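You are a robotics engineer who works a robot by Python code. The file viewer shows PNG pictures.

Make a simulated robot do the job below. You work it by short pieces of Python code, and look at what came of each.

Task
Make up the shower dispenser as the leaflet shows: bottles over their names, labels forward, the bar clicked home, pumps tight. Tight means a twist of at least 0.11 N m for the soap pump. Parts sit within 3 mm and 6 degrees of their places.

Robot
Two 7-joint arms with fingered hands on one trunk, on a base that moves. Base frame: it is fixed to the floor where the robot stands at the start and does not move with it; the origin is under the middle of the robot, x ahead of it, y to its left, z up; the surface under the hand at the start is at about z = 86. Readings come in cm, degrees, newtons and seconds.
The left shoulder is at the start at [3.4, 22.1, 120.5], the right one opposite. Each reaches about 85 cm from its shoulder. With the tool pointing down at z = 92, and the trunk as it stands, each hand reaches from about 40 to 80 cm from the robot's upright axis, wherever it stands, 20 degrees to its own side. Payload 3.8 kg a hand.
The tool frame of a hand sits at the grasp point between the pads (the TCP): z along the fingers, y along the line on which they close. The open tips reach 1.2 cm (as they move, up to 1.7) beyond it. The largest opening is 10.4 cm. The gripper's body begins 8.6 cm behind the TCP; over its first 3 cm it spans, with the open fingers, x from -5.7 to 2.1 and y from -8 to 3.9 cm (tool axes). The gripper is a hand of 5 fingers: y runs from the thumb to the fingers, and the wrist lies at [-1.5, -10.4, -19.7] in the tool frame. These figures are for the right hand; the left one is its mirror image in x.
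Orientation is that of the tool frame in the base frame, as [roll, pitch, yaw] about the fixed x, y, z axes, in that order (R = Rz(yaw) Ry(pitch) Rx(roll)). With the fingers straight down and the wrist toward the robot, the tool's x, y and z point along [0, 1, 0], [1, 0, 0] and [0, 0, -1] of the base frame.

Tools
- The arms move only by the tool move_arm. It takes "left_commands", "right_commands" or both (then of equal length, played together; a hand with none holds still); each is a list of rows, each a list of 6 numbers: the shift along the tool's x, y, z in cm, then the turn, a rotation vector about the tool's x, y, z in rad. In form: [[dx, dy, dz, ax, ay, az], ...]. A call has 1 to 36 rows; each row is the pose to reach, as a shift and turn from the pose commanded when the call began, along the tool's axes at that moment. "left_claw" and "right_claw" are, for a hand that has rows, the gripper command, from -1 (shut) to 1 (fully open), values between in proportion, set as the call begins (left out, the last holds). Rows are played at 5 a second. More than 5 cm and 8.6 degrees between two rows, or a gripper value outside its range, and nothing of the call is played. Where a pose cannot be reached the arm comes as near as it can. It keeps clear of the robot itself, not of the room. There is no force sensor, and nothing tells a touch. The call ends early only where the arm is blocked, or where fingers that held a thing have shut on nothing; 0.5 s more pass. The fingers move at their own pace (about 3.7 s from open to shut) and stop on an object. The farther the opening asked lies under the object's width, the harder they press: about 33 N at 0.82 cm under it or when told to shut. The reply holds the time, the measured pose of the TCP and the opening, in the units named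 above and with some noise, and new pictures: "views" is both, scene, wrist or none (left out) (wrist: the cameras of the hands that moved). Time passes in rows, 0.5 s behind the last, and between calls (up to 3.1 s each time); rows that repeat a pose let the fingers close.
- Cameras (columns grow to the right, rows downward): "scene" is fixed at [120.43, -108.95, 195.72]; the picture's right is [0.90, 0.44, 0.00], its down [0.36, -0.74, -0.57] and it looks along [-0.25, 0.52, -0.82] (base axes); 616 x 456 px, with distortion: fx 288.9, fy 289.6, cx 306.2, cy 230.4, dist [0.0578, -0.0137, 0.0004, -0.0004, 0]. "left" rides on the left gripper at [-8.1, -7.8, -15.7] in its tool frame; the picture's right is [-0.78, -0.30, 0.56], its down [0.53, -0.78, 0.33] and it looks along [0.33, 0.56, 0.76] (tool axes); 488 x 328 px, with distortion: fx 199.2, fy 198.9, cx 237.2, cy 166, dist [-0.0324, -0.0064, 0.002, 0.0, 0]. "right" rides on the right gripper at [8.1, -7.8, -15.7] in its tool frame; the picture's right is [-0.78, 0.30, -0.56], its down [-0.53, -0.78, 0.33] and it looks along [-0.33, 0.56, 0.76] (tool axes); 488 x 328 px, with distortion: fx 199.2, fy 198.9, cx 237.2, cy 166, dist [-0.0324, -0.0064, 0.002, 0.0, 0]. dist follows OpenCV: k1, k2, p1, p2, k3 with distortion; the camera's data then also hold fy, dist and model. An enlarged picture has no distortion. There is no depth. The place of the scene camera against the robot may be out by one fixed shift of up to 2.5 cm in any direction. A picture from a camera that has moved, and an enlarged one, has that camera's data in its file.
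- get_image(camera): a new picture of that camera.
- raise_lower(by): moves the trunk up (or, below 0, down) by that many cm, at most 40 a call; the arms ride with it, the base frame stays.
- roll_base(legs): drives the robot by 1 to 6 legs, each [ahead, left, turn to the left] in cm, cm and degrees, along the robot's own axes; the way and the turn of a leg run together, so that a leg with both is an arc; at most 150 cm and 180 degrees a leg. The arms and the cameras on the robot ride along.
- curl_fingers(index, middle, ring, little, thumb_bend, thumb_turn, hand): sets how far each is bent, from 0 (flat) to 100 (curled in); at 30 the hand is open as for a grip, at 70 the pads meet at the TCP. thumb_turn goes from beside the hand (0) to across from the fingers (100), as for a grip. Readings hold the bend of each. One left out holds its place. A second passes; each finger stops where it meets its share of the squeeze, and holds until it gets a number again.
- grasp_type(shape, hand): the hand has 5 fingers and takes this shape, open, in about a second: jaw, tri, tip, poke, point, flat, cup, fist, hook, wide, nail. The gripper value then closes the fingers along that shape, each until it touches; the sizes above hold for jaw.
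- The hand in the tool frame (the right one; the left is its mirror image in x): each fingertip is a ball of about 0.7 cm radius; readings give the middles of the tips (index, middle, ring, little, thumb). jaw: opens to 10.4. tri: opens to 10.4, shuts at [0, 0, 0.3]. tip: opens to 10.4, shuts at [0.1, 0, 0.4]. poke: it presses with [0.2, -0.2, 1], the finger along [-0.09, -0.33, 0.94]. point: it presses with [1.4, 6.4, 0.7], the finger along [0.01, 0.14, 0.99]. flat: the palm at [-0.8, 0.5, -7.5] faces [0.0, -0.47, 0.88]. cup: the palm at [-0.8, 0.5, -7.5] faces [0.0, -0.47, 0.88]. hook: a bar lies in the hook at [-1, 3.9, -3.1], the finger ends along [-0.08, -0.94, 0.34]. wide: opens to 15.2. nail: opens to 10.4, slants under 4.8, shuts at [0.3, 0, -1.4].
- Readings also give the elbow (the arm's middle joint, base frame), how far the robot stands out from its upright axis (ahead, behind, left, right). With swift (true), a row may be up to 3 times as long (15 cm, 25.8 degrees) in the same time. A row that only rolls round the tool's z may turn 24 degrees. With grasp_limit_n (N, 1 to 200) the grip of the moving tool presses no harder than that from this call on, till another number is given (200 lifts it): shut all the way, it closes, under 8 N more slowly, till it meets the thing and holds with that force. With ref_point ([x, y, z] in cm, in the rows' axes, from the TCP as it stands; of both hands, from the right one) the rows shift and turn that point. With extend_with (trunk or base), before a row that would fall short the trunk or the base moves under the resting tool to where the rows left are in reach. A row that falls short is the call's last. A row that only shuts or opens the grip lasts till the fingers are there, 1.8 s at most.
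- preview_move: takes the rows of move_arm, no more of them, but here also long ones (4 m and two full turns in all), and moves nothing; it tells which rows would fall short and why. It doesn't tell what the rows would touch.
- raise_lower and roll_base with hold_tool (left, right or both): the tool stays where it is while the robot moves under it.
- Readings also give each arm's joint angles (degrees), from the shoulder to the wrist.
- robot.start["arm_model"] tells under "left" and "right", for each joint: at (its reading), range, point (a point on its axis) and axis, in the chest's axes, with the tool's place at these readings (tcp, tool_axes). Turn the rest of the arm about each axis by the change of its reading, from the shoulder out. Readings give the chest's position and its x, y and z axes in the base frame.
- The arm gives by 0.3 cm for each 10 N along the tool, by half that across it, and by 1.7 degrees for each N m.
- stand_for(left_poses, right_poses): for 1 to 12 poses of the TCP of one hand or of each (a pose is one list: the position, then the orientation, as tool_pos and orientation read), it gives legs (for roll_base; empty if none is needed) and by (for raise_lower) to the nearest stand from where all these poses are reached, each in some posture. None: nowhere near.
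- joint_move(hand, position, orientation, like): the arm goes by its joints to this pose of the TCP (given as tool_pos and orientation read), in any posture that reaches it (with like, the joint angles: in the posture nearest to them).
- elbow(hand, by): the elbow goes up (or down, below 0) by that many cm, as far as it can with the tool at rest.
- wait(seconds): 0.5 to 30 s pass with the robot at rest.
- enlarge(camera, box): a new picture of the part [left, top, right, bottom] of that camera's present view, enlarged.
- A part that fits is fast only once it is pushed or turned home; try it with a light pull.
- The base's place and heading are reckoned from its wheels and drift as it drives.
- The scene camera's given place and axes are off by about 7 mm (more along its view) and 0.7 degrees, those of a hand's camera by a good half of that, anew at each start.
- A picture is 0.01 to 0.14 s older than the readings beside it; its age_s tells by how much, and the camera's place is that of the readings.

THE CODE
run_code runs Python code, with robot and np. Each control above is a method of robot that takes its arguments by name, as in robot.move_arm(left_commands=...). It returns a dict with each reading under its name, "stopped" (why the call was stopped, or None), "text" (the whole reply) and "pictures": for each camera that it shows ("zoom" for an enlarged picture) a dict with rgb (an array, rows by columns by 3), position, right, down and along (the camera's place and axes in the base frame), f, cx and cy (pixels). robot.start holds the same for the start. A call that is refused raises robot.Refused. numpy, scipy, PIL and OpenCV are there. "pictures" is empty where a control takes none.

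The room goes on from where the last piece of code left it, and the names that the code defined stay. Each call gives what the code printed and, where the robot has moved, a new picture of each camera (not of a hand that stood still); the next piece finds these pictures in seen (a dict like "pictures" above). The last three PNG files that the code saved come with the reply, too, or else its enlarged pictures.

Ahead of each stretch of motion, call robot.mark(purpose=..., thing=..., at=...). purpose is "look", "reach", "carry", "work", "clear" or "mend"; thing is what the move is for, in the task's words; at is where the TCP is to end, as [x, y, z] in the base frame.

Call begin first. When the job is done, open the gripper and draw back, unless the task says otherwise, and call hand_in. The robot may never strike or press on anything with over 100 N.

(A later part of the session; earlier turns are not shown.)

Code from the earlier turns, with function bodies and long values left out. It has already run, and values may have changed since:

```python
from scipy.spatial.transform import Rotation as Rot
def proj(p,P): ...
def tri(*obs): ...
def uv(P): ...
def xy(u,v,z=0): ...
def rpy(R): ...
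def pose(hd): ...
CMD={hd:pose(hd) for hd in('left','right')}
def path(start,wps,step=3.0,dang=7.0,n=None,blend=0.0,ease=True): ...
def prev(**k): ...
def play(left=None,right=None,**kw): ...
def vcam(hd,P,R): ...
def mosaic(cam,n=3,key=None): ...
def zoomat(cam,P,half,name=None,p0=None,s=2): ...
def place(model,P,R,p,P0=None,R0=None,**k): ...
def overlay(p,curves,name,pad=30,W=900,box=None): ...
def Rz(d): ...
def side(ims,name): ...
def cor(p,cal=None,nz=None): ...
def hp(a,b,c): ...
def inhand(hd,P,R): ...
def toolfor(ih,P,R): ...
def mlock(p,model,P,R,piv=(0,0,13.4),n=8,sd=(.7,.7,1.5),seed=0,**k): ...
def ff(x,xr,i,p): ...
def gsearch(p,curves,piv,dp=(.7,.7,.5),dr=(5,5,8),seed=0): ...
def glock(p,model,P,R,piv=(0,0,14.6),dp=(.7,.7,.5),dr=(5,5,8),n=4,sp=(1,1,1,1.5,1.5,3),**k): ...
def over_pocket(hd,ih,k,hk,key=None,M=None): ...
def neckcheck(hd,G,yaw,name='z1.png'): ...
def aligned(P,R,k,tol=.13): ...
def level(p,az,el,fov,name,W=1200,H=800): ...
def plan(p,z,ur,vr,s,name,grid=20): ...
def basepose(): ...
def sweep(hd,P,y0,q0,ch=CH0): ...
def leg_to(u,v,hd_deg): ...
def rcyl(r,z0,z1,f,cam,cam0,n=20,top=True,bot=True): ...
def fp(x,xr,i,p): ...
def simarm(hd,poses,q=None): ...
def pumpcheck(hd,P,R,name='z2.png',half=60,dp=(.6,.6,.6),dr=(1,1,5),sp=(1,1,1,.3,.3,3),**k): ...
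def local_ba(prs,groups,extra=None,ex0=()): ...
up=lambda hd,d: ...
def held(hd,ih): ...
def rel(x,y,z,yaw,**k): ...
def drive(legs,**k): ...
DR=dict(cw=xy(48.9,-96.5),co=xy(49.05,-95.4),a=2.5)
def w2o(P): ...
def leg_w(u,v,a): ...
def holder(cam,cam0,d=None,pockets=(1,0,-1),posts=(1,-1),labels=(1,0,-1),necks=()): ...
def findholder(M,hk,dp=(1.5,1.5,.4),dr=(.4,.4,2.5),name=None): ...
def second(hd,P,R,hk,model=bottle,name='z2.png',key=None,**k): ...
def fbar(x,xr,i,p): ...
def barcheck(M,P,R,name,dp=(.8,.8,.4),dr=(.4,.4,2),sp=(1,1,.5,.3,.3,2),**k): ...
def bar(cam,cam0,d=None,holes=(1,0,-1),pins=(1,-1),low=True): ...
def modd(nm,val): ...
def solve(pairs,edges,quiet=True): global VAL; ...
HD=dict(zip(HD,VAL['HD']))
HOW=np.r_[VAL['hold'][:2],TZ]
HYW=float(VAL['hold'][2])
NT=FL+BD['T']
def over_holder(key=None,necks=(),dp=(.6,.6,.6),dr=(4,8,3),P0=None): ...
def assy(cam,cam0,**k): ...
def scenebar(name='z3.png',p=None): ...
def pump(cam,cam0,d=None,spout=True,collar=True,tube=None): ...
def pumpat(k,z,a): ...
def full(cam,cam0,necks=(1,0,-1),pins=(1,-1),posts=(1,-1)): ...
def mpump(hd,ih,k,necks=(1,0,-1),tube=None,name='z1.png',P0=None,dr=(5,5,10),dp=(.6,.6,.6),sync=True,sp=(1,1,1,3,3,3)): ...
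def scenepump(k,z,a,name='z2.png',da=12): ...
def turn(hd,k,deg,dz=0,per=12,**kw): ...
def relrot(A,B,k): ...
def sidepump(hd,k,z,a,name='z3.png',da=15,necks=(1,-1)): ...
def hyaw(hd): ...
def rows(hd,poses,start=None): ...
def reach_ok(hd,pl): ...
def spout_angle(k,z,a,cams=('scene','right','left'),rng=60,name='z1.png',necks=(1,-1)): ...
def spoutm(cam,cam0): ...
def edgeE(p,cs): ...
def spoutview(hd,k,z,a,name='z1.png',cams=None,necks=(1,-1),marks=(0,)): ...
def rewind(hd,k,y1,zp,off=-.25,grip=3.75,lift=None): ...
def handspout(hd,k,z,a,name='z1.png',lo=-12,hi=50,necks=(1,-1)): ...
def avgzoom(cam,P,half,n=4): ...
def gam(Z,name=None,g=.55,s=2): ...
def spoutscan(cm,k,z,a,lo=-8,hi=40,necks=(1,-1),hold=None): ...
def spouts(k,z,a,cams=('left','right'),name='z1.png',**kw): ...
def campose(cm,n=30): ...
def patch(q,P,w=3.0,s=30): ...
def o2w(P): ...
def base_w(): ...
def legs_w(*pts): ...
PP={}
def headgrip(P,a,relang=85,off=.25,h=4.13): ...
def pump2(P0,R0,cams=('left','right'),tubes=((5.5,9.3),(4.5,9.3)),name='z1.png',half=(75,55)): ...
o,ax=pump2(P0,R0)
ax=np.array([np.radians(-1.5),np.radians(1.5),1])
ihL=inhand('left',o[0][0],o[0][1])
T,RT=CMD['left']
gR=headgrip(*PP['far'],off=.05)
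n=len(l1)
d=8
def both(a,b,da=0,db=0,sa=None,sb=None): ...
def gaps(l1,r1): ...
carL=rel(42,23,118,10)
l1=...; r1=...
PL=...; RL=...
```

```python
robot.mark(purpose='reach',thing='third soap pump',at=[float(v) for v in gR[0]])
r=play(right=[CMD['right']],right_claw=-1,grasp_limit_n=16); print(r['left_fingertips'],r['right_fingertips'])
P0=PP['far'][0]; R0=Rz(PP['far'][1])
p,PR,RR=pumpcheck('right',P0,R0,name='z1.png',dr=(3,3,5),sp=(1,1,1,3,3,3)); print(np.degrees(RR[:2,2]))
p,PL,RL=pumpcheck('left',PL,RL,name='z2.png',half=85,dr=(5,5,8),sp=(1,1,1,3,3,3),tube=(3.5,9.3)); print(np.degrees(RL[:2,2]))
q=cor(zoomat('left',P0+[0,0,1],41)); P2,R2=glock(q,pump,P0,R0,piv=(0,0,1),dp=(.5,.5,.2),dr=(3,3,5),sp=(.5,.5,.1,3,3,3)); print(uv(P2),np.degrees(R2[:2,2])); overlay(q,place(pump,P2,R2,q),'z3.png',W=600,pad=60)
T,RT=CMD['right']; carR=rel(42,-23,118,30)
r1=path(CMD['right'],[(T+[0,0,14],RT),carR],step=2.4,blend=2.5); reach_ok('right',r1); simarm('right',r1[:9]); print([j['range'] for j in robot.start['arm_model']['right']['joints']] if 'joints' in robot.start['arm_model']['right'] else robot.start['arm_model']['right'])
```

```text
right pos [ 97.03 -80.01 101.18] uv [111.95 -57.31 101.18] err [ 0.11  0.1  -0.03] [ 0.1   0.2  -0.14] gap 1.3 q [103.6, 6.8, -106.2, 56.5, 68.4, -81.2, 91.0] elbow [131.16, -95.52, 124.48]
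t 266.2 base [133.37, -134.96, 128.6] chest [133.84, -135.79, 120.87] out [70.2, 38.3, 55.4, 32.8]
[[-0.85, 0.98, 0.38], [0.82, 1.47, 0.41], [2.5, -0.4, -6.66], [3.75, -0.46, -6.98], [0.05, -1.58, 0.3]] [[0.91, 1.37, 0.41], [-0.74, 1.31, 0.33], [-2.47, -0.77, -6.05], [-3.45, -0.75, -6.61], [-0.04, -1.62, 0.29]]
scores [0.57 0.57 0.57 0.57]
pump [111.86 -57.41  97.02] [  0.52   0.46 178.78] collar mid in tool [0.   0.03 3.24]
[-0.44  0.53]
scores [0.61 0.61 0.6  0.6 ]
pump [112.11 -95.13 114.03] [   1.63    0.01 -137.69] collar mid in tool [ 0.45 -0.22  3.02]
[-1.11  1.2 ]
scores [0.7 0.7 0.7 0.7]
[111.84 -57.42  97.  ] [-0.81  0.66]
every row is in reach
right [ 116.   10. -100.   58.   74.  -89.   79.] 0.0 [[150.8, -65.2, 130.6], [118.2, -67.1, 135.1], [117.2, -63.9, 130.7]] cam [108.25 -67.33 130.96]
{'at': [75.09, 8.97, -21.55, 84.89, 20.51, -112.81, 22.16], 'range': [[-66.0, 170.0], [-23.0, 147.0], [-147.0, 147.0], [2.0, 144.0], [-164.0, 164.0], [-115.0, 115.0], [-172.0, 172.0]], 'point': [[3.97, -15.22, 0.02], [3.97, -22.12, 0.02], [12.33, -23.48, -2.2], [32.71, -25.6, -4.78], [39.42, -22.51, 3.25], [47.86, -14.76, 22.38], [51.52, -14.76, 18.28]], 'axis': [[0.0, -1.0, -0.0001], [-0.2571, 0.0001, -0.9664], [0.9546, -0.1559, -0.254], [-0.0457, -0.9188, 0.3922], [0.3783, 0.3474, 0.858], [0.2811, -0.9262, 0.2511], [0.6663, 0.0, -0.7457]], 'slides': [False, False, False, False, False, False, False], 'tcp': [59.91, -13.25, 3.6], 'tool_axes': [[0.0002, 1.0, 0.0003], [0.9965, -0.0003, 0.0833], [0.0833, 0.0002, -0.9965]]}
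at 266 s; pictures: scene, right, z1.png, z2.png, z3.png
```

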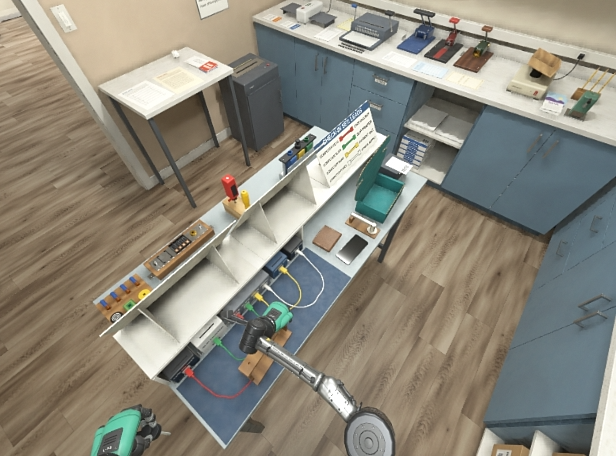

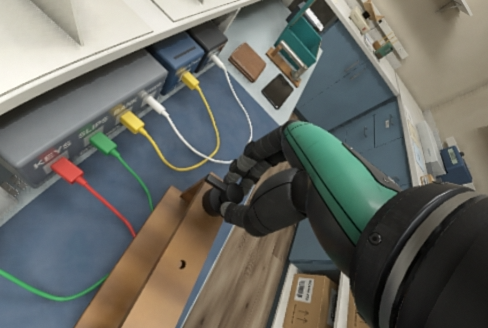

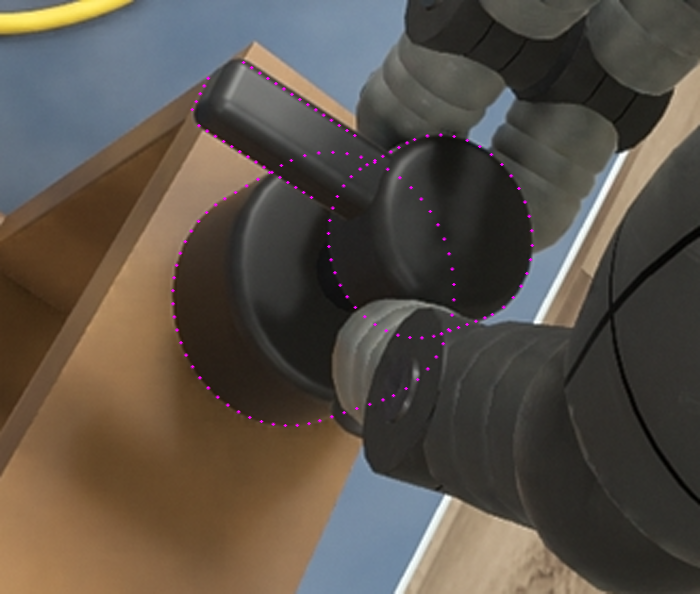

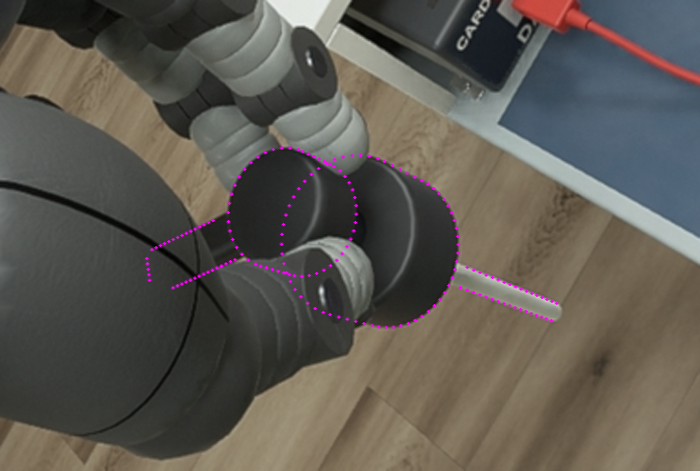

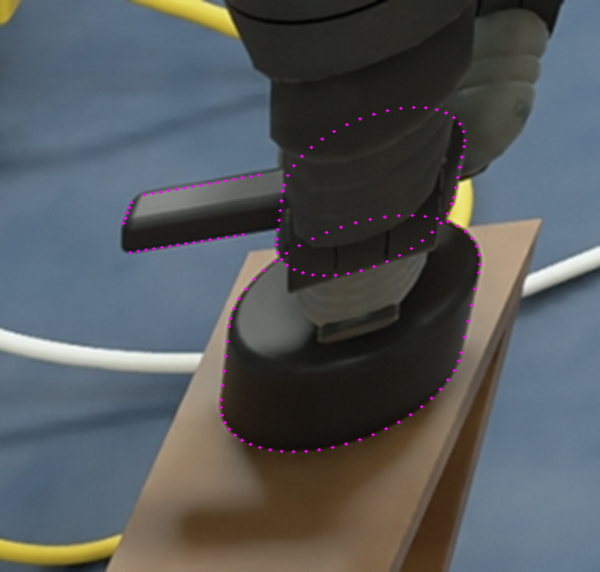

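```python
ihL=inhand('left',PL,RL); ihR=inhand('right',PR,RR)
ax=np.array([np.radians(-.6),np.radians(.6),1]); carR=rel(42,-23,124,30)
r1=path(CMD['right'],[(T+ax*14,RT),carR],step=2.4,blend=2.5); l1=path(CMD['left'],[up('left',6)],n=len(r1)); gaps(l1,r1)
if prev(left=l1,right=r1)['text'].startswith('every'):
    robot.mark(purpose='carry',thing='second and third soap pumps',at=[float(v) for v in carR[0]])
    r=play(left=l1,right=r1); print(r['left_fingertips'],r['right_fingertips'])
    p,PR,RR=pumpcheck('right',*held('right',ihR),name='z1.png',half=85,dr=(5,5,8),sp=(1,1,1,3,3,3),tube=(3.5,9.3)); print(np.degrees(RR[:2,2]))
    p,PL,RL=pumpcheck('left',*held('left',ihL),name='z2.png',half=85,dr=(5,5,8),sp=(1,1,1,3,3,3),tube=(3.5,9.3)); print(np.degrees(RL[:2,2]))
    ihL=inhand('left',PL,RL); ihR=inhand('right',PR,RR); print(uv(HOW))
```

```text
24 min TCP dist 37.46605649627665 cam dist 22.347965940263062 wrist dist 34.433891185346155
every row is in reach
left fingertips at the last pose, as now bent (base frame): [[89.1, -115.2, 123.7], [87.7, -116.2, 123.7], [88.0, -118.6, 130.7], [87.3, -119.6, 131.1], [90.4, -117.6, 123.8]]
right fingertips at the last pose, as now bent (base frame): [[123.6, -88.2, 123.5], [124.4, -86.6, 123.5], [126.8, -85.7, 129.9], [127.2, -84.7, 130.5], [126.7, -88.4, 123.6]]
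left pos [  89.23 -116.51  124.  ] uv [112.17 -94.63 124.  ] err [ 0.05 -0.02  0.  ] [ 0.22 -0.2  -0.2 ] gap 1.03 q [148.8, 64.3, -106.3, 119.2, 92.9, -90.6, 61.7] elbow [88.36, -154.77, 132.43]
right pos [125.21 -87.85 123.92] uv [141.15 -58.91 123.92] err [ 0.07 -0.06 -0.08] [-0.39 -0.17  0.  ] gap 1.18 q [126.8, 72.1, -84.3, 113.3, 105.1, -83.0, 16.3] elbow [163.61, -94.17, 127.07]
t 271.6 base [133.36, -134.96, 128.6] chest [133.96, -135.68, 120.88] out [47.5, 38.3, 54.3, 55.8]
[[-0.85, 0.98, 0.38], [0.82, 1.47, 0.41], [2.5, -0.4, -6.66], [3.75, -0.46, -6.98], [0.05, -1.58, 0.3]] [[1.01, 1.32, 0.41], [-0.83, 1.07, 0.31], [-2.49, -0.55, -6.6], [-3.65, -0.55, -7.0], [-0.03, -1.5, 0.32]]
scores [0.62 0.62 0.62 0.62]
pump [141.22 -59.07 119.91] [   2.39   -0.28 -111.25] collar mid in tool [ 0.17 -0.13  3.14]
[-2.13  1.12]
scores [0.62 0.62 0.62 0.61]
pump [112.07 -95.09 120.07] [   1.59    0.21 -137.87] collar mid in tool [ 0.43 -0.16  2.98]
[-1.23  1.04]
[64.64  9.96 86.02]
at 272 s; pictures: scene, right, left, z1.png, z2.png
```

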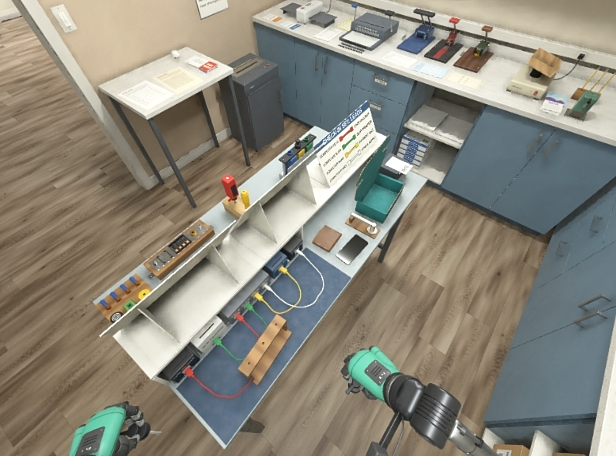

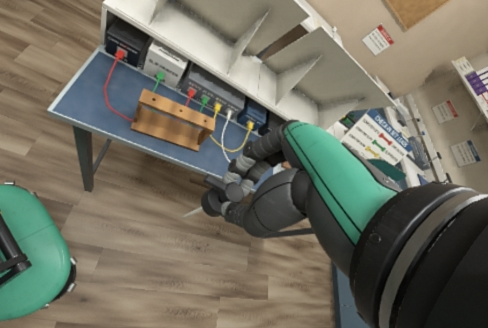

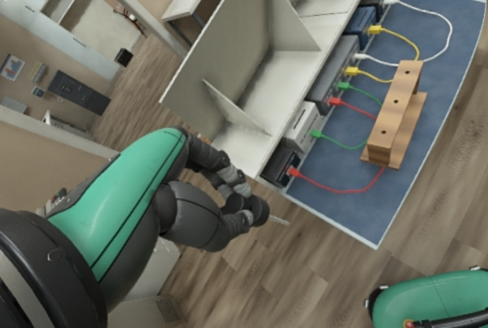

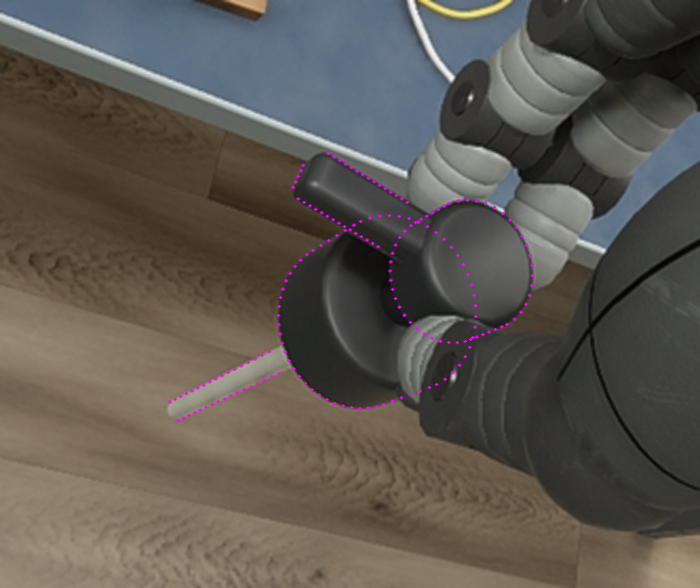

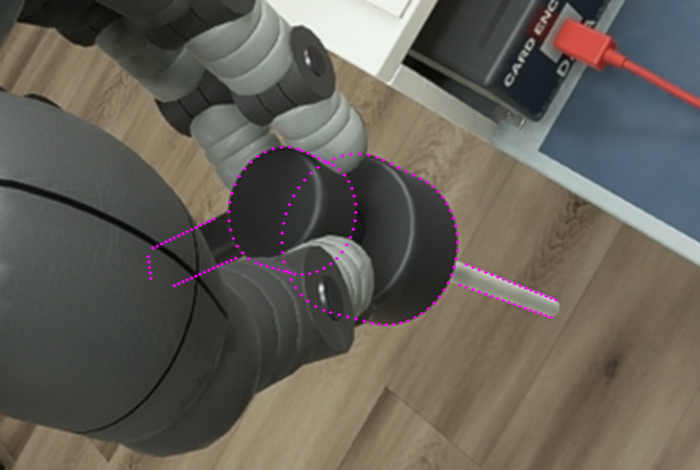

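```python
robot.mark(purpose='carry',thing='second and third soap pumps',at=[float(v) for v in w2o(xy(54,33,124))])
r=drive(legs_w((86,-161,75),(12,-108,0))); print(base_w(),r['left_fingertips'],r['right_fingertips'])
ML=mosaic('left',3); MR=mosaic('right',3)
plan(cor(ML),86,(20,100),(-120,-20),8,'z1.png',grid=10); plan(cor(MR),86,(20,100),(-120,-20),8,'z2.png',grid=10)
print('expected corner',uv(w2o(xy(49,-96.5))),uv(w2o(xy(49,-36.5))))
```

```text
left pos [ 30.81 -92.   124.06] uv [ 49.85 -83.24 124.06] err [0. 0. 0.] [0. 0. 0.] gap 1.03 q [148.8, 64.3, -106.3, 119.2, 92.9, -90.6, 61.7] elbow [5.21, -63.8, 132.6]
right pos [  24.62 -137.5   124.05] uv [  53.57 -129.01  124.05] err [0. 0. 0.] [0. 0. 0.] gap 1.1 q [126.8, 72.0, -84.3, 113.3, 104.8, -83.2, 16.4] elbow [-7.69, -159.07, 127.14]
t 284.2 base [-14.4, -108.71, -8.0] chest [-14.63, -108.59, 120.94] out [47.5, 35.2, 54.3, 55.8]
base uv [   9.28 -109.27    0.  ] 4.4
(np.float64(9.263648384644345), np.float64(-109.02241769707196), 1.7000000000000002) [[-0.88, 0.92, 0.41], [1.01, 1.41, 0.32], [2.5, -0.4, -6.66], [3.75, -0.46, -6.98], [0.03, -1.5, 0.28]] [[1.01, 1.32, 0.41], [-0.83, 1.07, 0.31], [-2.49, -0.55, -6.6], [-3.65, -0.55, -7.0], [-0.03, -1.5, 0.32]]
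expected corner [ 48.38 -94.89   0.  ] [ 45.56 -34.95   0.  ]
at 284 s; pictures: scene, right, left, z1.png, z2.png
```

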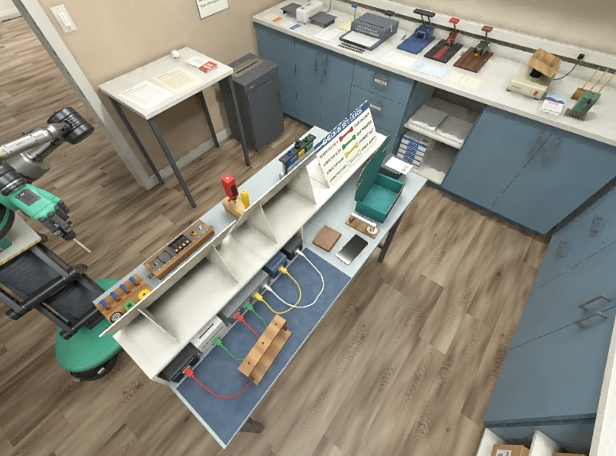

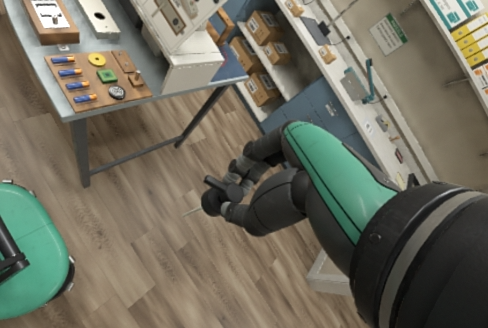

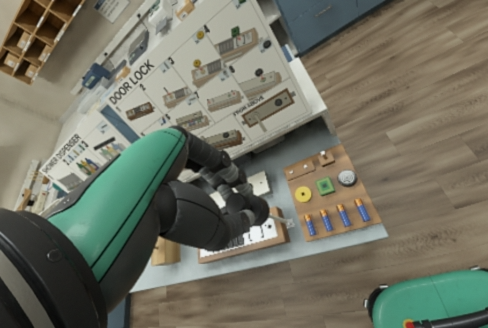

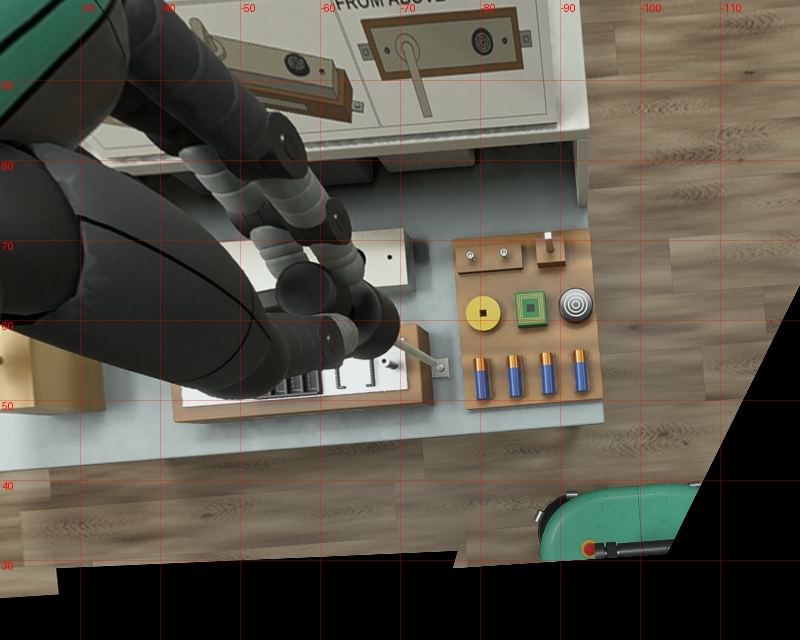

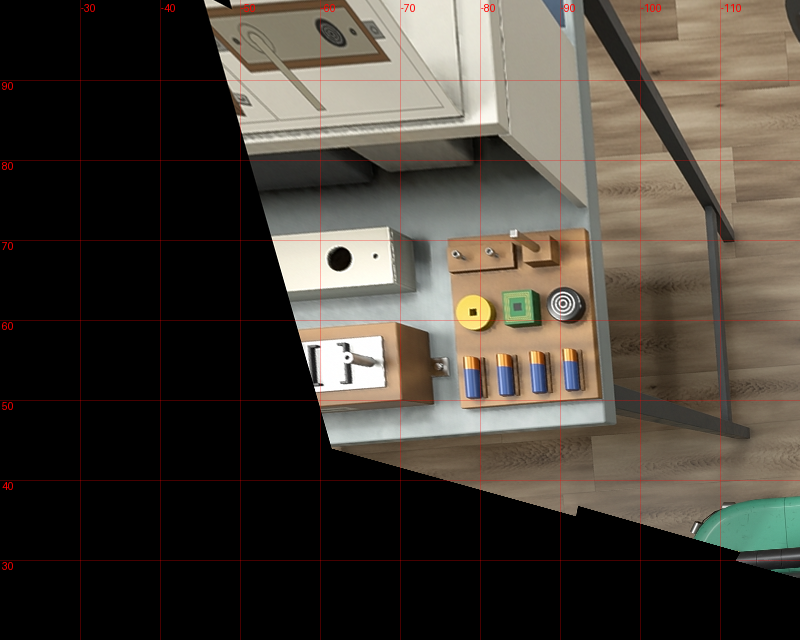

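```python
DR.update(cw=xy(49,-96.5),co=xy(47.2,-95.4),a=4.55); print(base_w())
p,PL,RL=pumpcheck('left',*held('left',ihL),name='z2.png',half=85,dr=(5,5,8),sp=(1,1,1,3,3,3),tube=(3.5,9.3)); ih=inhand('left',PL,RL); print(ih[0]-ihL[0],np.degrees(Rot.from_matrix(ih[1]@ihL[1].T).as_rotvec()))
if np.linalg.norm(ih[0]-ihL[0])<.4:
    r=drive(legs_w((12,10.5,0))); print(base_w(),r['left_fingertips'],r['right_fingertips'])
    HO=w2o(HOW); HY=HYW+DR['a']; print(HO,HY)
    ML=mosaic('left',4); MR=mosaic('right',4); side([overlay(cor(M),place(full,HO,Rz(HY),cor(M),necks=(1,-1)),None,W=600,pad=120) for M in(ML,MR)],'z1.png')
```

```text
(np.float64(10.099307789556356), np.float64(-107.3143591191691), -0.14999999999999947)
scores [0.56 0.56 0.56 0.56]
pump [ 50.07 -82.84 120.1 ] [-0.57 -0.96 87.47] collar mid in tool [0.32 0.31 3.01]
[-0.1   0.51  0.03] [-2.27  1.07 -2.01]
at 284 s; pictures: z2.png
```

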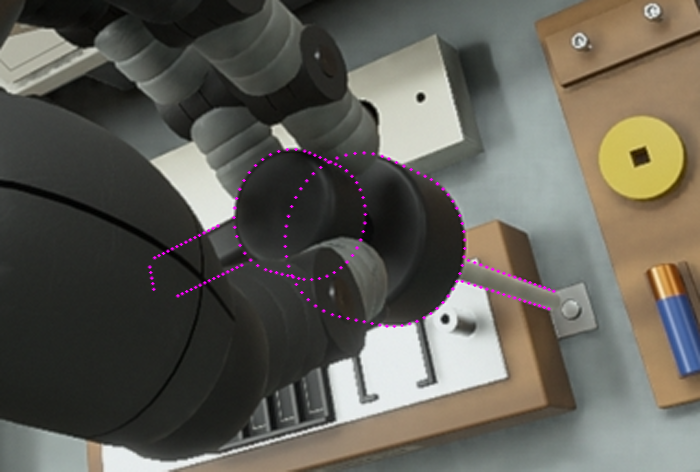

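```python
r=drive(legs_w((12,10.5,0))); print(base_w(),r['left_fingertips'],r['right_fingertips'])
HO=w2o(HOW); HY=HYW+DR['a']; print(HO,HY)
ML=mosaic('left',4); MR=mosaic('right',4); side([overlay(cor(M),place(full,HO,Rz(HY),cor(M),necks=(1,-1)),None,W=600,pad=120) for M in(ML,MR)],'z1.png')
```

```text
left pos [ 49.24  26.07 124.14] uv [ 42.49  36.04 124.14] err [0. 0. 0.] [0. 0. 0.] gap 1.02 q [148.8, 64.3, -106.3, 119.2, 92.9, -90.6, 61.7] elbow [23.66, 54.04, 132.53]
right pos [ 42.7  -19.47 123.94] uv [ 45.88  -9.85 123.94] err [0. 0. 0.] [0. 0. 0.] gap 1.16 q [126.8, 72.0, -84.3, 113.3, 104.8, -83.2, 16.3] elbow [10.44, -41.18, 126.98]
t 291.6 base [4.11, 9.19, -8.2] chest [3.6, 9.42, 120.97] out [47.5, 35.3, 54.4, 55.7]
base uv [2.04 9.86 0.  ] 4.200000000000001
(np.float64(12.333056002046293), np.float64(12.00890126590083), -0.34999999999999876) [[-0.88, 0.92, 0.41], [0.91, 1.52, 0.46], [2.5, -0.4, -6.66], [3.75, -0.46, -6.98], [0.03, -1.5, 0.28]] [[0.78, 1.34, 0.41], [-0.95, 1.07, 0.37], [-2.49, -0.55, -6.6], [-3.65, -0.55, -7.0], [-0.03, -1.5, 0.32]]
[55.65  0.01 86.02] -7.9758524390433925
at 292 s; pictures: scene, right, left, z1.png
```

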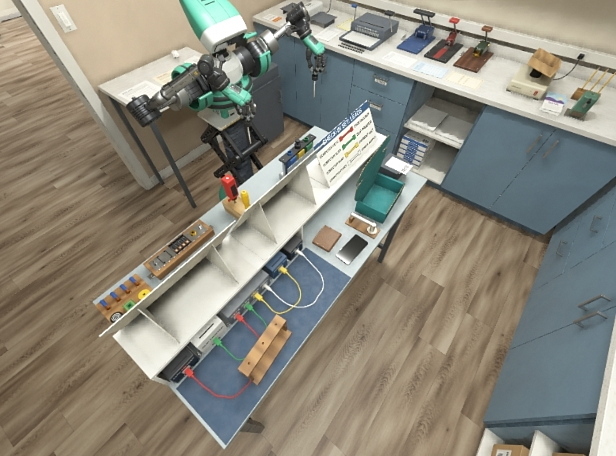

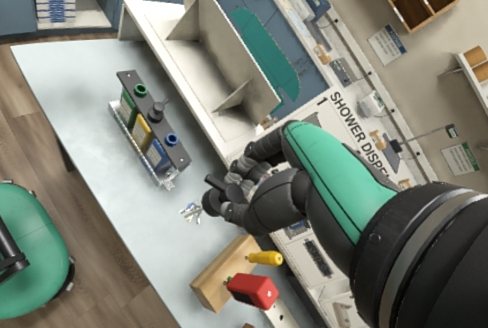

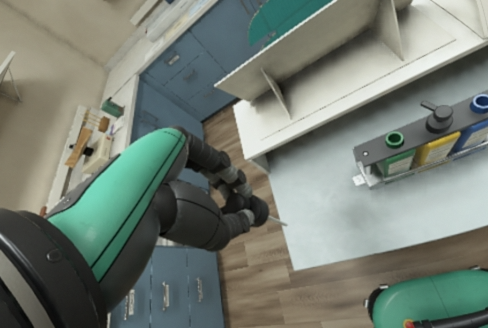

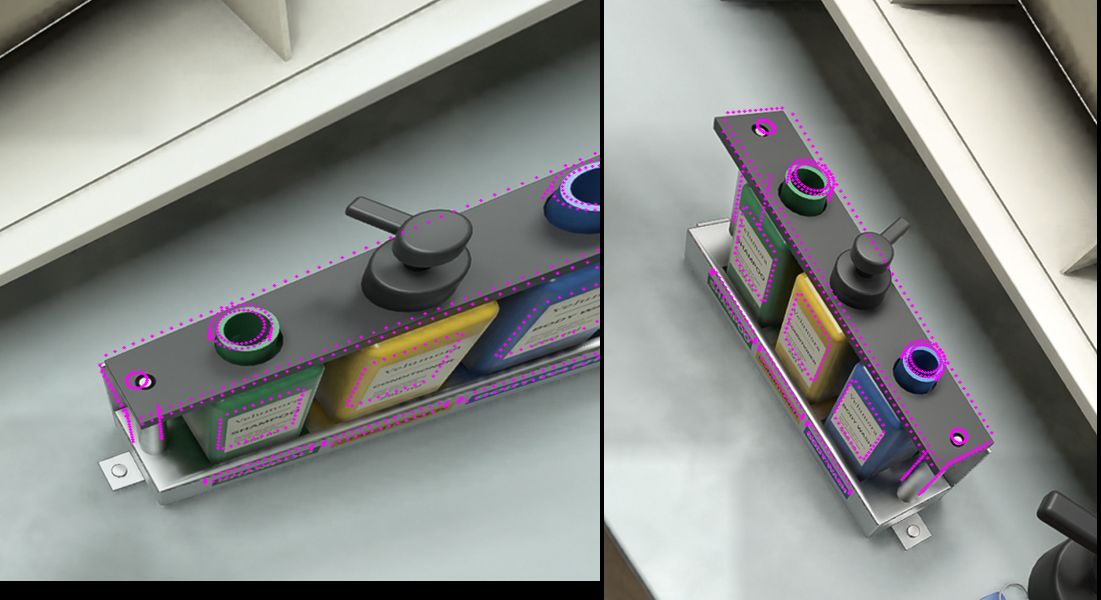

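```python
o=[]
for M in(ML,MR):
    P,R=glock(cor(M),full,HO,Rz(HY),piv=(0,0,14),dp=(.8,.8,.2),dr=(.3,.3,1),sp=(.5,.5,.1,.2,.2,.5),n=3,necks=(1,-1)); o.append((P+R@[0,0,15]-[0,0,15],rpy(R)[2])); print(o[-1])
HO=np.r_[np.mean([t[0] for t in o],0)[:2],86.02]; HY=float(np.mean([t[1] for t in o])); B0,RB=basepose(); print(HO,HY,RB.T@(HO-B0))
p,PR,RR=pumpcheck('right',*held('right',ihR),name='z1.png',half=85,dr=(4,4,6),sp=(1,1,1,3,3,3),tube=(3.5,9.3))
p,PL,RL=pumpcheck('left',*held('left',ihL),name='z2.png',half=85,dr=(4,4,6),sp=(1,1,1,3,3,3),tube=(3.5,9.3))
for hd,ih0,PRs in(('left',ihL,(PL,RL)),('right',ihR,(PR,RR))):
    ih=inhand(hd,*PRs); print(hd,ih0[0],ih[0],np.degrees(ih0[1][:2,2]),np.degrees(ih[1][:2,2]),'spout rel',np.degrees(np.arctan2(ih0[1][0,0],ih0[1][1,0])),np.degrees(np.arctan2(ih[1][0,0],ih[1][1,0])))
for hd,k,ih in(('left',1,ihL),('right',-1,ihR)):
    a=toolfor(ih,*pumpat(k,NT+10.7,HY+173)); b=toolfor(ih,*pumpat(k,14.6,HY+173))
    pl=path(CMD[hd],[a,b],step=4,dang=8,ease=False)[::2]+[b]+[toolfor(ih,*pumpat(k,14.6,HY+173-t)) for t in range(15,216,15)]; reach_ok(hd,pl); simarm(hd,path(CMD[hd],[a]))
```

```text
scores [0.51 0.51 0.51]
(array([55.48, -0.21, 85.86]), np.float64(-7.6975047739541544))
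scores [0.74 0.74 0.74]
(array([55.28, -0.15, 86.  ]), np.float64(-7.459090910171111))
[55.38 -0.18 86.02] -7.578297842062632 [52.09 -1.96 86.02]
scores [0.62 0.62 0.62 0.62]
pump [ 45.91  -9.68 119.84] [  1.23   0.53 110.62] collar mid in tool [0.14 0.15 3.15]
scores [0.56 0.56 0.56 0.55]
pump [ 42.47  36.43 119.93] [ 1.56 -1.46 87.33] collar mid in tool [0.37 0.1  3.26]
left [ 0.43 -0.19  3.93] [0.4  0.07 4.21] [0.03 1.61] [-1.68  1.44] spout rel 83.53475314991366 85.42915316297575
right [ 0.17 -0.17  4.09] [0.13 0.13 4.1 ] [-0.27  2.39] [0.4  0.94] spout rel 90.14727835050014 88.620825350265
every row is in reach
left [ 129.   -5. -121.   55.  110. -115.  134.] 0.0 [[28.7, 28.9, 135.8], [53.3, 7.1, 135.9], [53.1, 10.6, 131.6]] cam [ 62.84  10.42 131.97]
every row is in reach
right [107.  40. -82.  80. 122. -76. -41.] 0.0 [[31.9, -26.5, 126.1], [55.8, -6.0, 135.9], [55.9, -2.5, 131.6]] cam [ 46.33  -2.73 131.85]
at 292 s; pictures: scene, z1.png, z2.png
```

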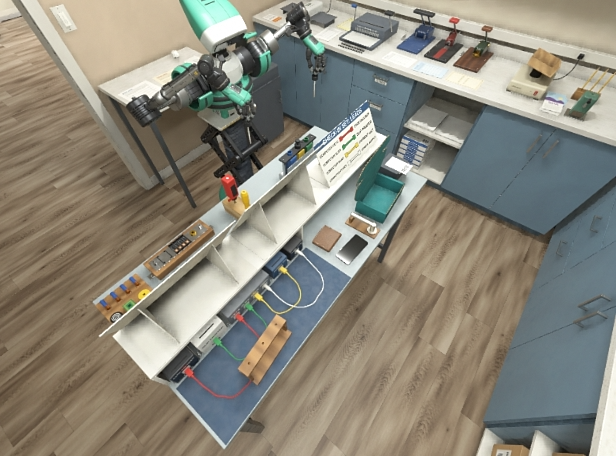

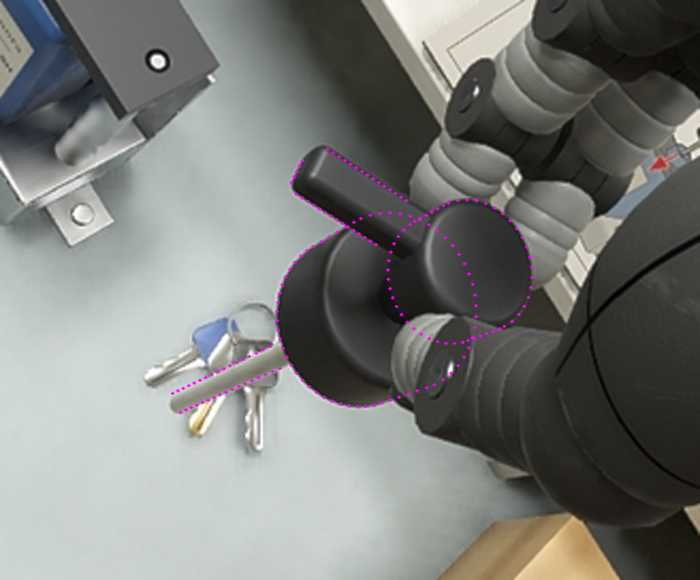

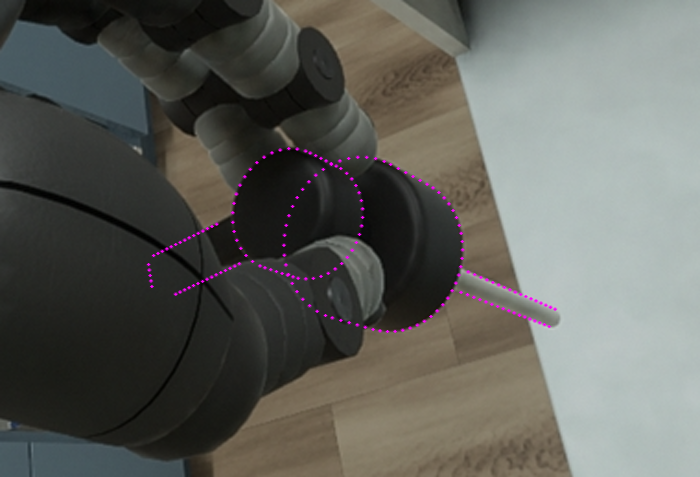

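```python
def rebase(q,Ph,Rh):
    E=Rz(HY)@Rh.T; o=dict(q); o.update(position=HO+E@(q['position']-Ph),right=E@q['right'],down=E@q['down'],along=E@q['along']); return o
def hviews(cams,necks,at):
    out=[]
    for cm in cams:
        if cm=='scene':
            q=cor(avgzoom('scene',HOW+Rz(HYW)@np.array(at,float)*[1,.5,1],52,3)); Ph,Rh=glock(q,full,HOW,Rz(HYW),piv=(0,0,14),dp=(.2,.2,.2),dr=(.01,.01,.01),sp=(.1,.1,.1,.02,.02,.05),n=1,necks=necks)
        else:
            q=cor(mosaic(cm,4)); Ph,Rh=glock(q,full,HO,Rz(HY),piv=(0,0,14),dp=(.7,.7,.4),dr=(.3,.3,.6),sp=(.3,.3,.2,.2,.2,.2),n=2,necks=necks)
        print(cm,'holder off',Ph+Rh@[0,0,15]-hp(0,0,15)); out.append(rebase(q,Ph,Rh))
    return out
def mp3(hd,k,P0,R0,necks,tube,cams=None,name='z1.png',dr=(4,4,8),sr=3):
    cams=cams or (hd,'right' if hd=='left' else 'left','scene'); o=hp(0,k*HD['pitch'],0); H=Rz(HY); z=(P0-HO)[2]
    V=hviews(cams,necks,(0,k*6.4,(z+16)/2)); obs=[];N=[];ims=[];ys=[]
    for cm,q in zip(cams,V):
        P,R=glock(q,pump,P0,R0,piv=(0,0,1),dp=(.6,.6,.4),dr=dr,sp=(.5,.5,.3,sr,sr,3),n=3,tube=tube)
        print(cm,H.T@(P-o),'axis',np.degrees(H.T@R[:,2])[:2],'spout',round(rpy(H.T@R)[2],1)); ys.append(rpy(H.T@R)[2]%360)
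        obs.append((q,proj(q,P+R@[0,0,1])[0])); n=np.cross(R[:,2],P-q['position']); N.append(n/np.linalg.norm(n))
        cs=place(pump,P,R,q,tube=tube); a=proj(q,np.vstack(cs+[o+[[0,0,14.5]]])); c=(a.min(0)+a.max(0))/2; w=(a.max(0)-a.min(0)).max()*.62
        ims.append(overlay(q,cs+place(full,HO,H,q,necks=necks),None,W=560,box=[int(v) for v in np.r_[np.maximum(c-w,0),np.minimum(c+w,q['rgb'].shape[1::-1])]]))
    side(ims,name); N=np.array(N); ax=np.r_[np.linalg.lstsq(N[:,:2],-N[:,2],rcond=None)[0],1]; ax/=np.linalg.norm(ax); X,e=tri(*obs); P=X-ax
    R=Rot.from_rotvec(np.cross([0,0,1],ax)).as_matrix()@Rz(HY+np.median(ys))
    print('=> collar',H.T@(P-o),e,'axis',np.degrees(H.T@ax)[:2],'res',np.degrees(N@ax),'tip',H.T@(P-9.7*ax-o),'spout',np.median(ys).round(1)); return P,R
ihL=((ihL[0]+inhand('left',PL,RL)[0])/2,ihL[1])
a=toolfor(ihL,*pumpat(1,NT+10.8,HY+115)); pl=path(CMD['left'],[(a[0]+[0,0,3],a[1]),a],step=2.6,blend=2.5)
if reach_ok('left',pl):
    robot.mark(purpose='carry',thing='soap pump for the green shampoo bottle',at=[float(v) for v in hp(0,6.4,18.7)])
    r=play(left=pl); print(r['left_fingertips'])
    P,R=mp3('left',1,*held('left',ihL),(1,-1),(3.5,9.3))
```

```text
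every row is in reach
left pos [ 56.25   5.52 116.7 ] uv [ 53.75  17.47 116.7 ] err [-0.1  -0.24  0.02] [-0.34  0.19 -0.29] gap 1.02 q [134.3, 17.1, -110.5, 91.8, 89.4, -89.2, 99.8] elbow [33.94, 33.2, 138.07]
t 294.9 base [4.11, 9.18, -8.2] chest [3.61, 9.37, 120.91] out [56.6, 35.3, 35.0, 55.8]
[[-0.88, 0.92, 0.41], [0.91, 1.52, 0.46], [2.5, -0.4, -6.66], [3.75, -0.46, -6.98], [0.03, -1.5, 0.28]]
scores [0.63 0.63]
left holder off [-0.02 -0.08  0.13]
scores [0.71 0.71]
right holder off [-0.14 -0.04 -0.06]
scores [0.61]
scene holder off [ 9.81 -3.84  0.03]
scores [0.53 0.53 0.52]
left [-0.38 -0.27 26.58] axis [-1.02 -1.88] spout 116.3
scores [0.64 0.64 0.64]
right [ 0.12 -0.03 26.47] axis [ 1.35 -0.73] spout 117.3
scores [0.74 0.74 0.74]
scene [-0.19  0.12 26.42] axis [ 1.58 -1.9 ] spout 119.7
=> collar [-0.14 -0.16 26.57] [0.27, 0.16, 0.15] axis [ 0.21 -0.86] res [-0.93  0.75  0.43] tip [-0.17 -0.02 16.87] spout 117.3
at 295 s; pictures: scene, left, z1.png
```

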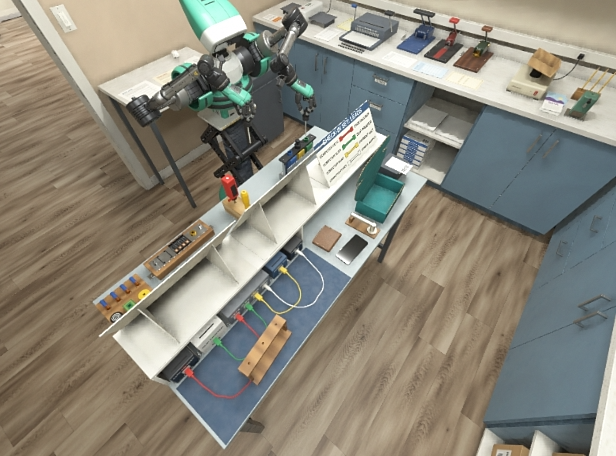

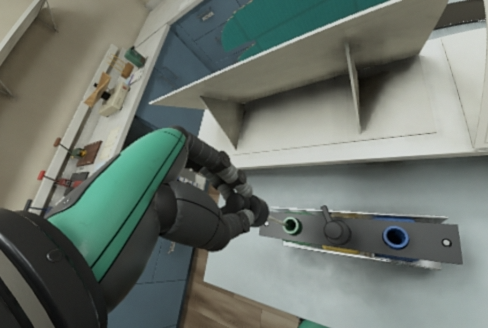

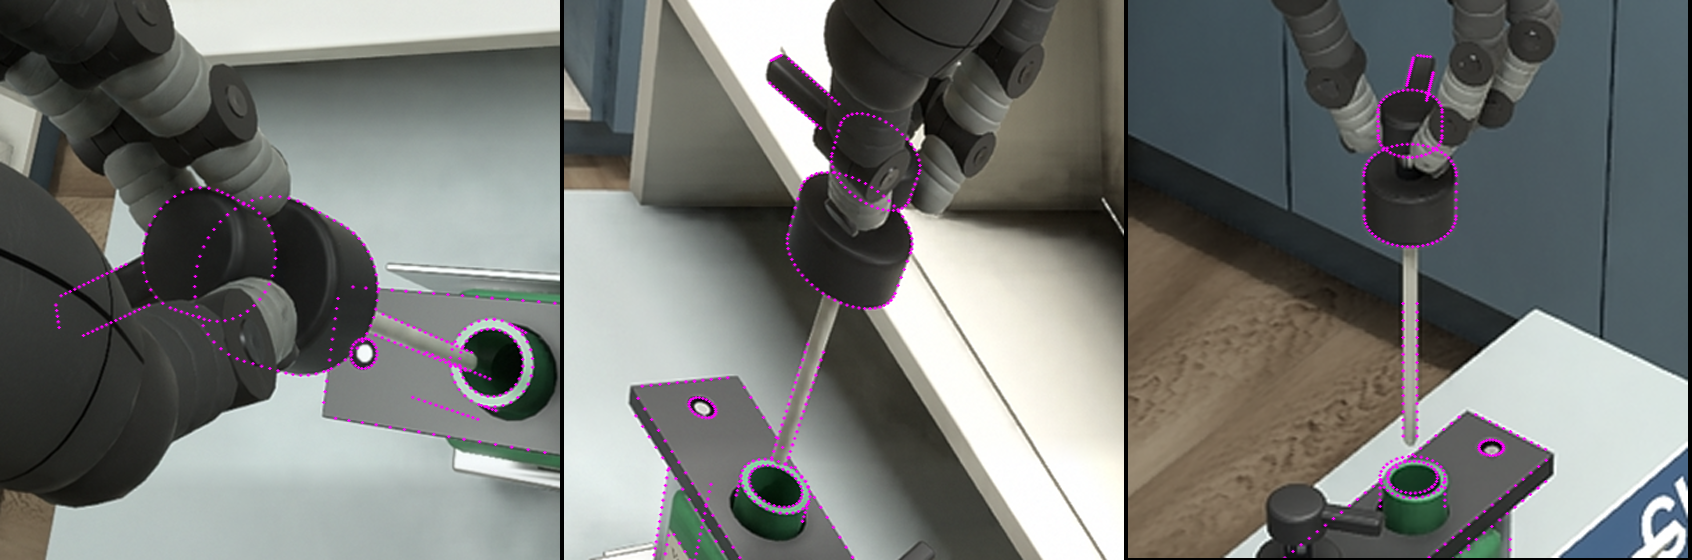

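```python
ihL=(ihL[0],ihL[1]@Rz(1.8))
pl=[toolfor(ihL,*t) for t in path(pumpat(1,NT+10.8,HY+116.8),[pumpat(1,NT+8.3,HY+122),pumpat(1,NT+.7,HY+172.5)],step=1.6,dang=7)]
if reach_ok('left',pl):
    r=play(left=pl); print(r['left_fingertips'])
    P,R=mp3('left',1,*held('left',ihL),(-1,),None,dr=(1,1,6),sr=.7)
```

```text
every row is in reach
left pos [ 56.38   5.85 106.45] uv [ 53.81  17.82 106.45] err [-0.25 -0.18 -0.13] [ 0.08 -0.05 -0.09] gap 1.04 q [120.0, -1.7, -118.5, 65.5, 103.1, -108.3, 142.8] elbow [36.88, 23.39, 131.62]
t 297.8 base [4.11, 9.18, -8.2] chest [3.58, 9.37, 120.83] out [55.5, 35.3, 34.1, 55.8]
[[-0.75, 0.9, 0.33], [0.81, 1.41, 0.41], [2.5, -0.4, -6.66], [3.75, -0.46, -6.98], [0.12, -1.52, 0.3]]
scores [0.34 0.33]
left holder off [-0.06 -0.2   0.18]
scores [0.69 0.69]
right holder off [-0.2  -0.07  0.06]
scores [0.7]
scene holder off [ 9.81 -3.81  0.02]
scores [0.44 0.44 0.42]
left [-0.01 -0.11 16.27] axis [ 0.87 -1.2 ] spout 168.0
scores [0.7 0.7 0.7]
right [ 0.13  0.03 16.12] axis [ 1.27 -0.5 ] spout 170.0
scores [0.56 0.55 0.55]
scene [-0.09 -0.04 16.28] axis [ 0.56 -0.13] spout 174.5
=> collar [ 0.   -0.14 16.37] [0.03, 0.01, 0.02] axis [ 0.91 -0.93] res [-0.22 -0.02  0.22] tip [-0.15  0.02  6.67] spout 170.0
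at 298 s; pictures: scene, left, z1.png
```

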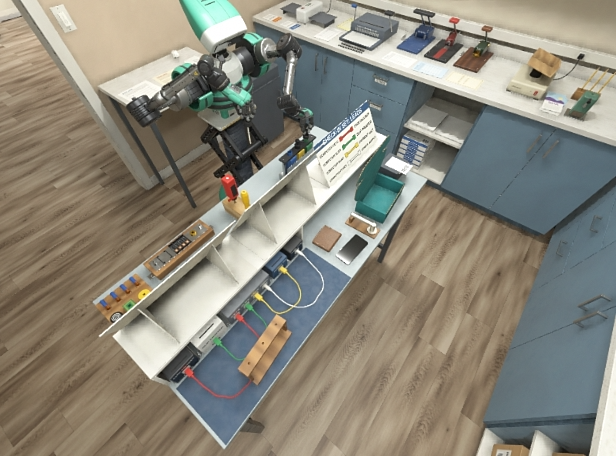

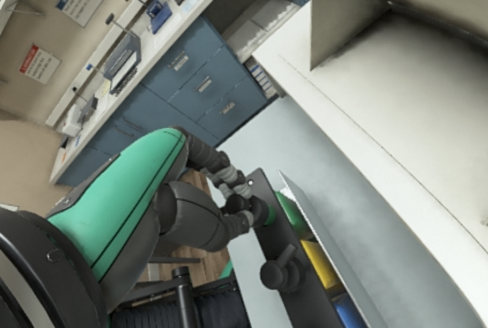

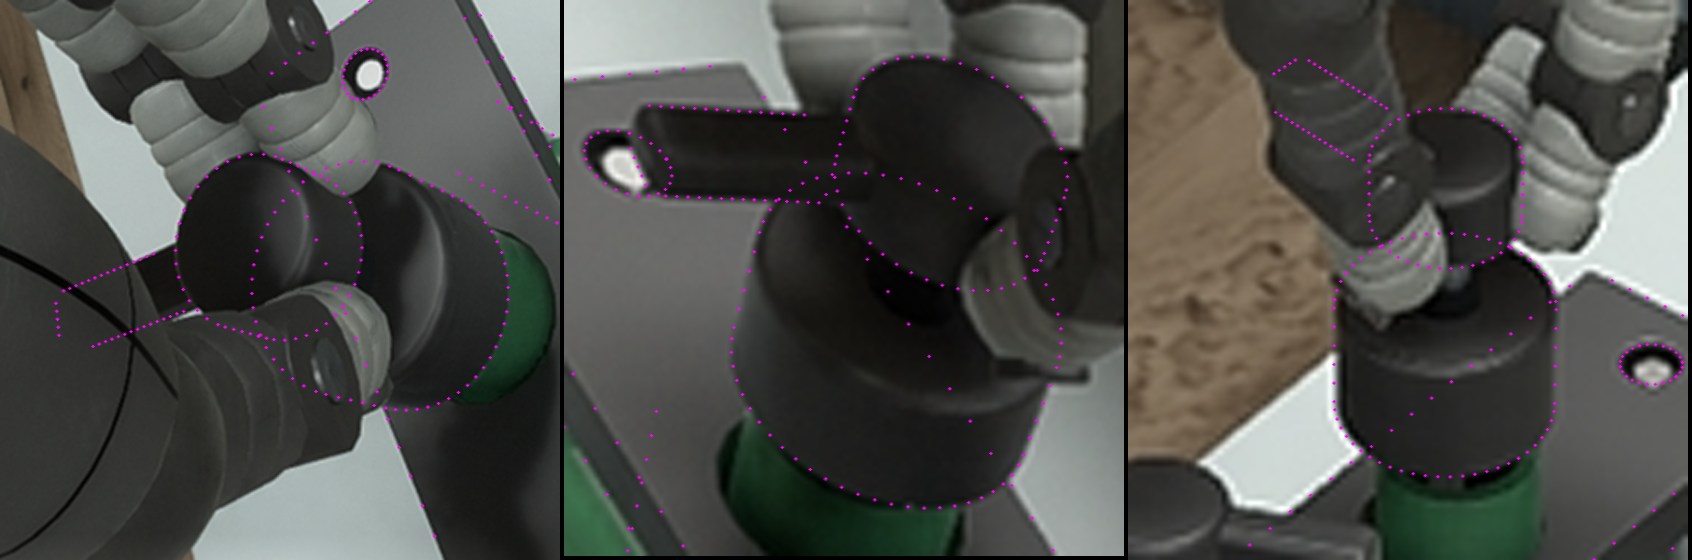

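```python
CMD['left']=(pose('left')[0]-np.array([-.08,-.15,.1]),CMD['left'][1]); P=hp(0,HD['pitch']-.11,16.32); R=R@Rz(-.8)
ihL=inhand('left',P,R); print(ihL[0])
pl=[toolfor(ihL,*pumpat(1,z,HY+173.5)) for z in(16.15,15.8,15.35,14.95,14.65,14.45,14.3)]
r=play(left=pl); print(r['left_fingertips'])
P,R=mp3('left',1,*pumpat(1,14.65,HY+173.5),(-1,),None,dr=(1,1,6),sr=.7)
```

```text
[ 0.25 -0.1   4.01]
left pos [ 56.24   6.17 105.35] uv [ 53.6   18.1  105.35] err [-0.18 -0.03  1.02] [-0.25 -0.25 -0.3 ] gap 1.12 q [118.4, -1.0, -118.3, 65.5, 103.5, -108.0, 147.3] elbow [37.07, 23.82, 131.14]
t 299.4 base [4.1, 9.18, -8.2] chest [3.31, 9.34, 120.81] out [55.5, 35.3, 34.1, 55.8]
[[-0.75, 0.72, 0.29], [0.96, 1.44, 0.33], [2.5, -0.4, -6.66], [3.75, -0.46, -6.98], [0.22, -1.5, 0.38]]
scores [0.32 0.32]
left holder off [-0.16 -0.21  0.09]
scores [0.68 0.68]
right holder off [-0.11  0.09  0.12]
scores [0.69]
scene holder off [ 9.83 -3.78 -0.02]
scores [0.25 0.22 0.22]
left [-0.05  0.01 14.72] axis [ 1.58 -0.37] spout 167.9
scores [0.64 0.64 0.64]
right [ 0.18  0.3  14.92] axis [-3.9   0.32] spout 173.4
scores [0.41 0.41 0.4 ]
scene [ 0.28 -0.49 14.74] axis [0.1  0.09] spout 176.1
=> collar [ 0.08 -0.   14.69] [0.09, 0.35, 0.33] axis [-1.96  2.94] res [ 0.14  0.02 -0.15] tip [ 0.41 -0.5   5.  ] spout 173.4
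at 299 s; pictures: scene, left, z1.png
```

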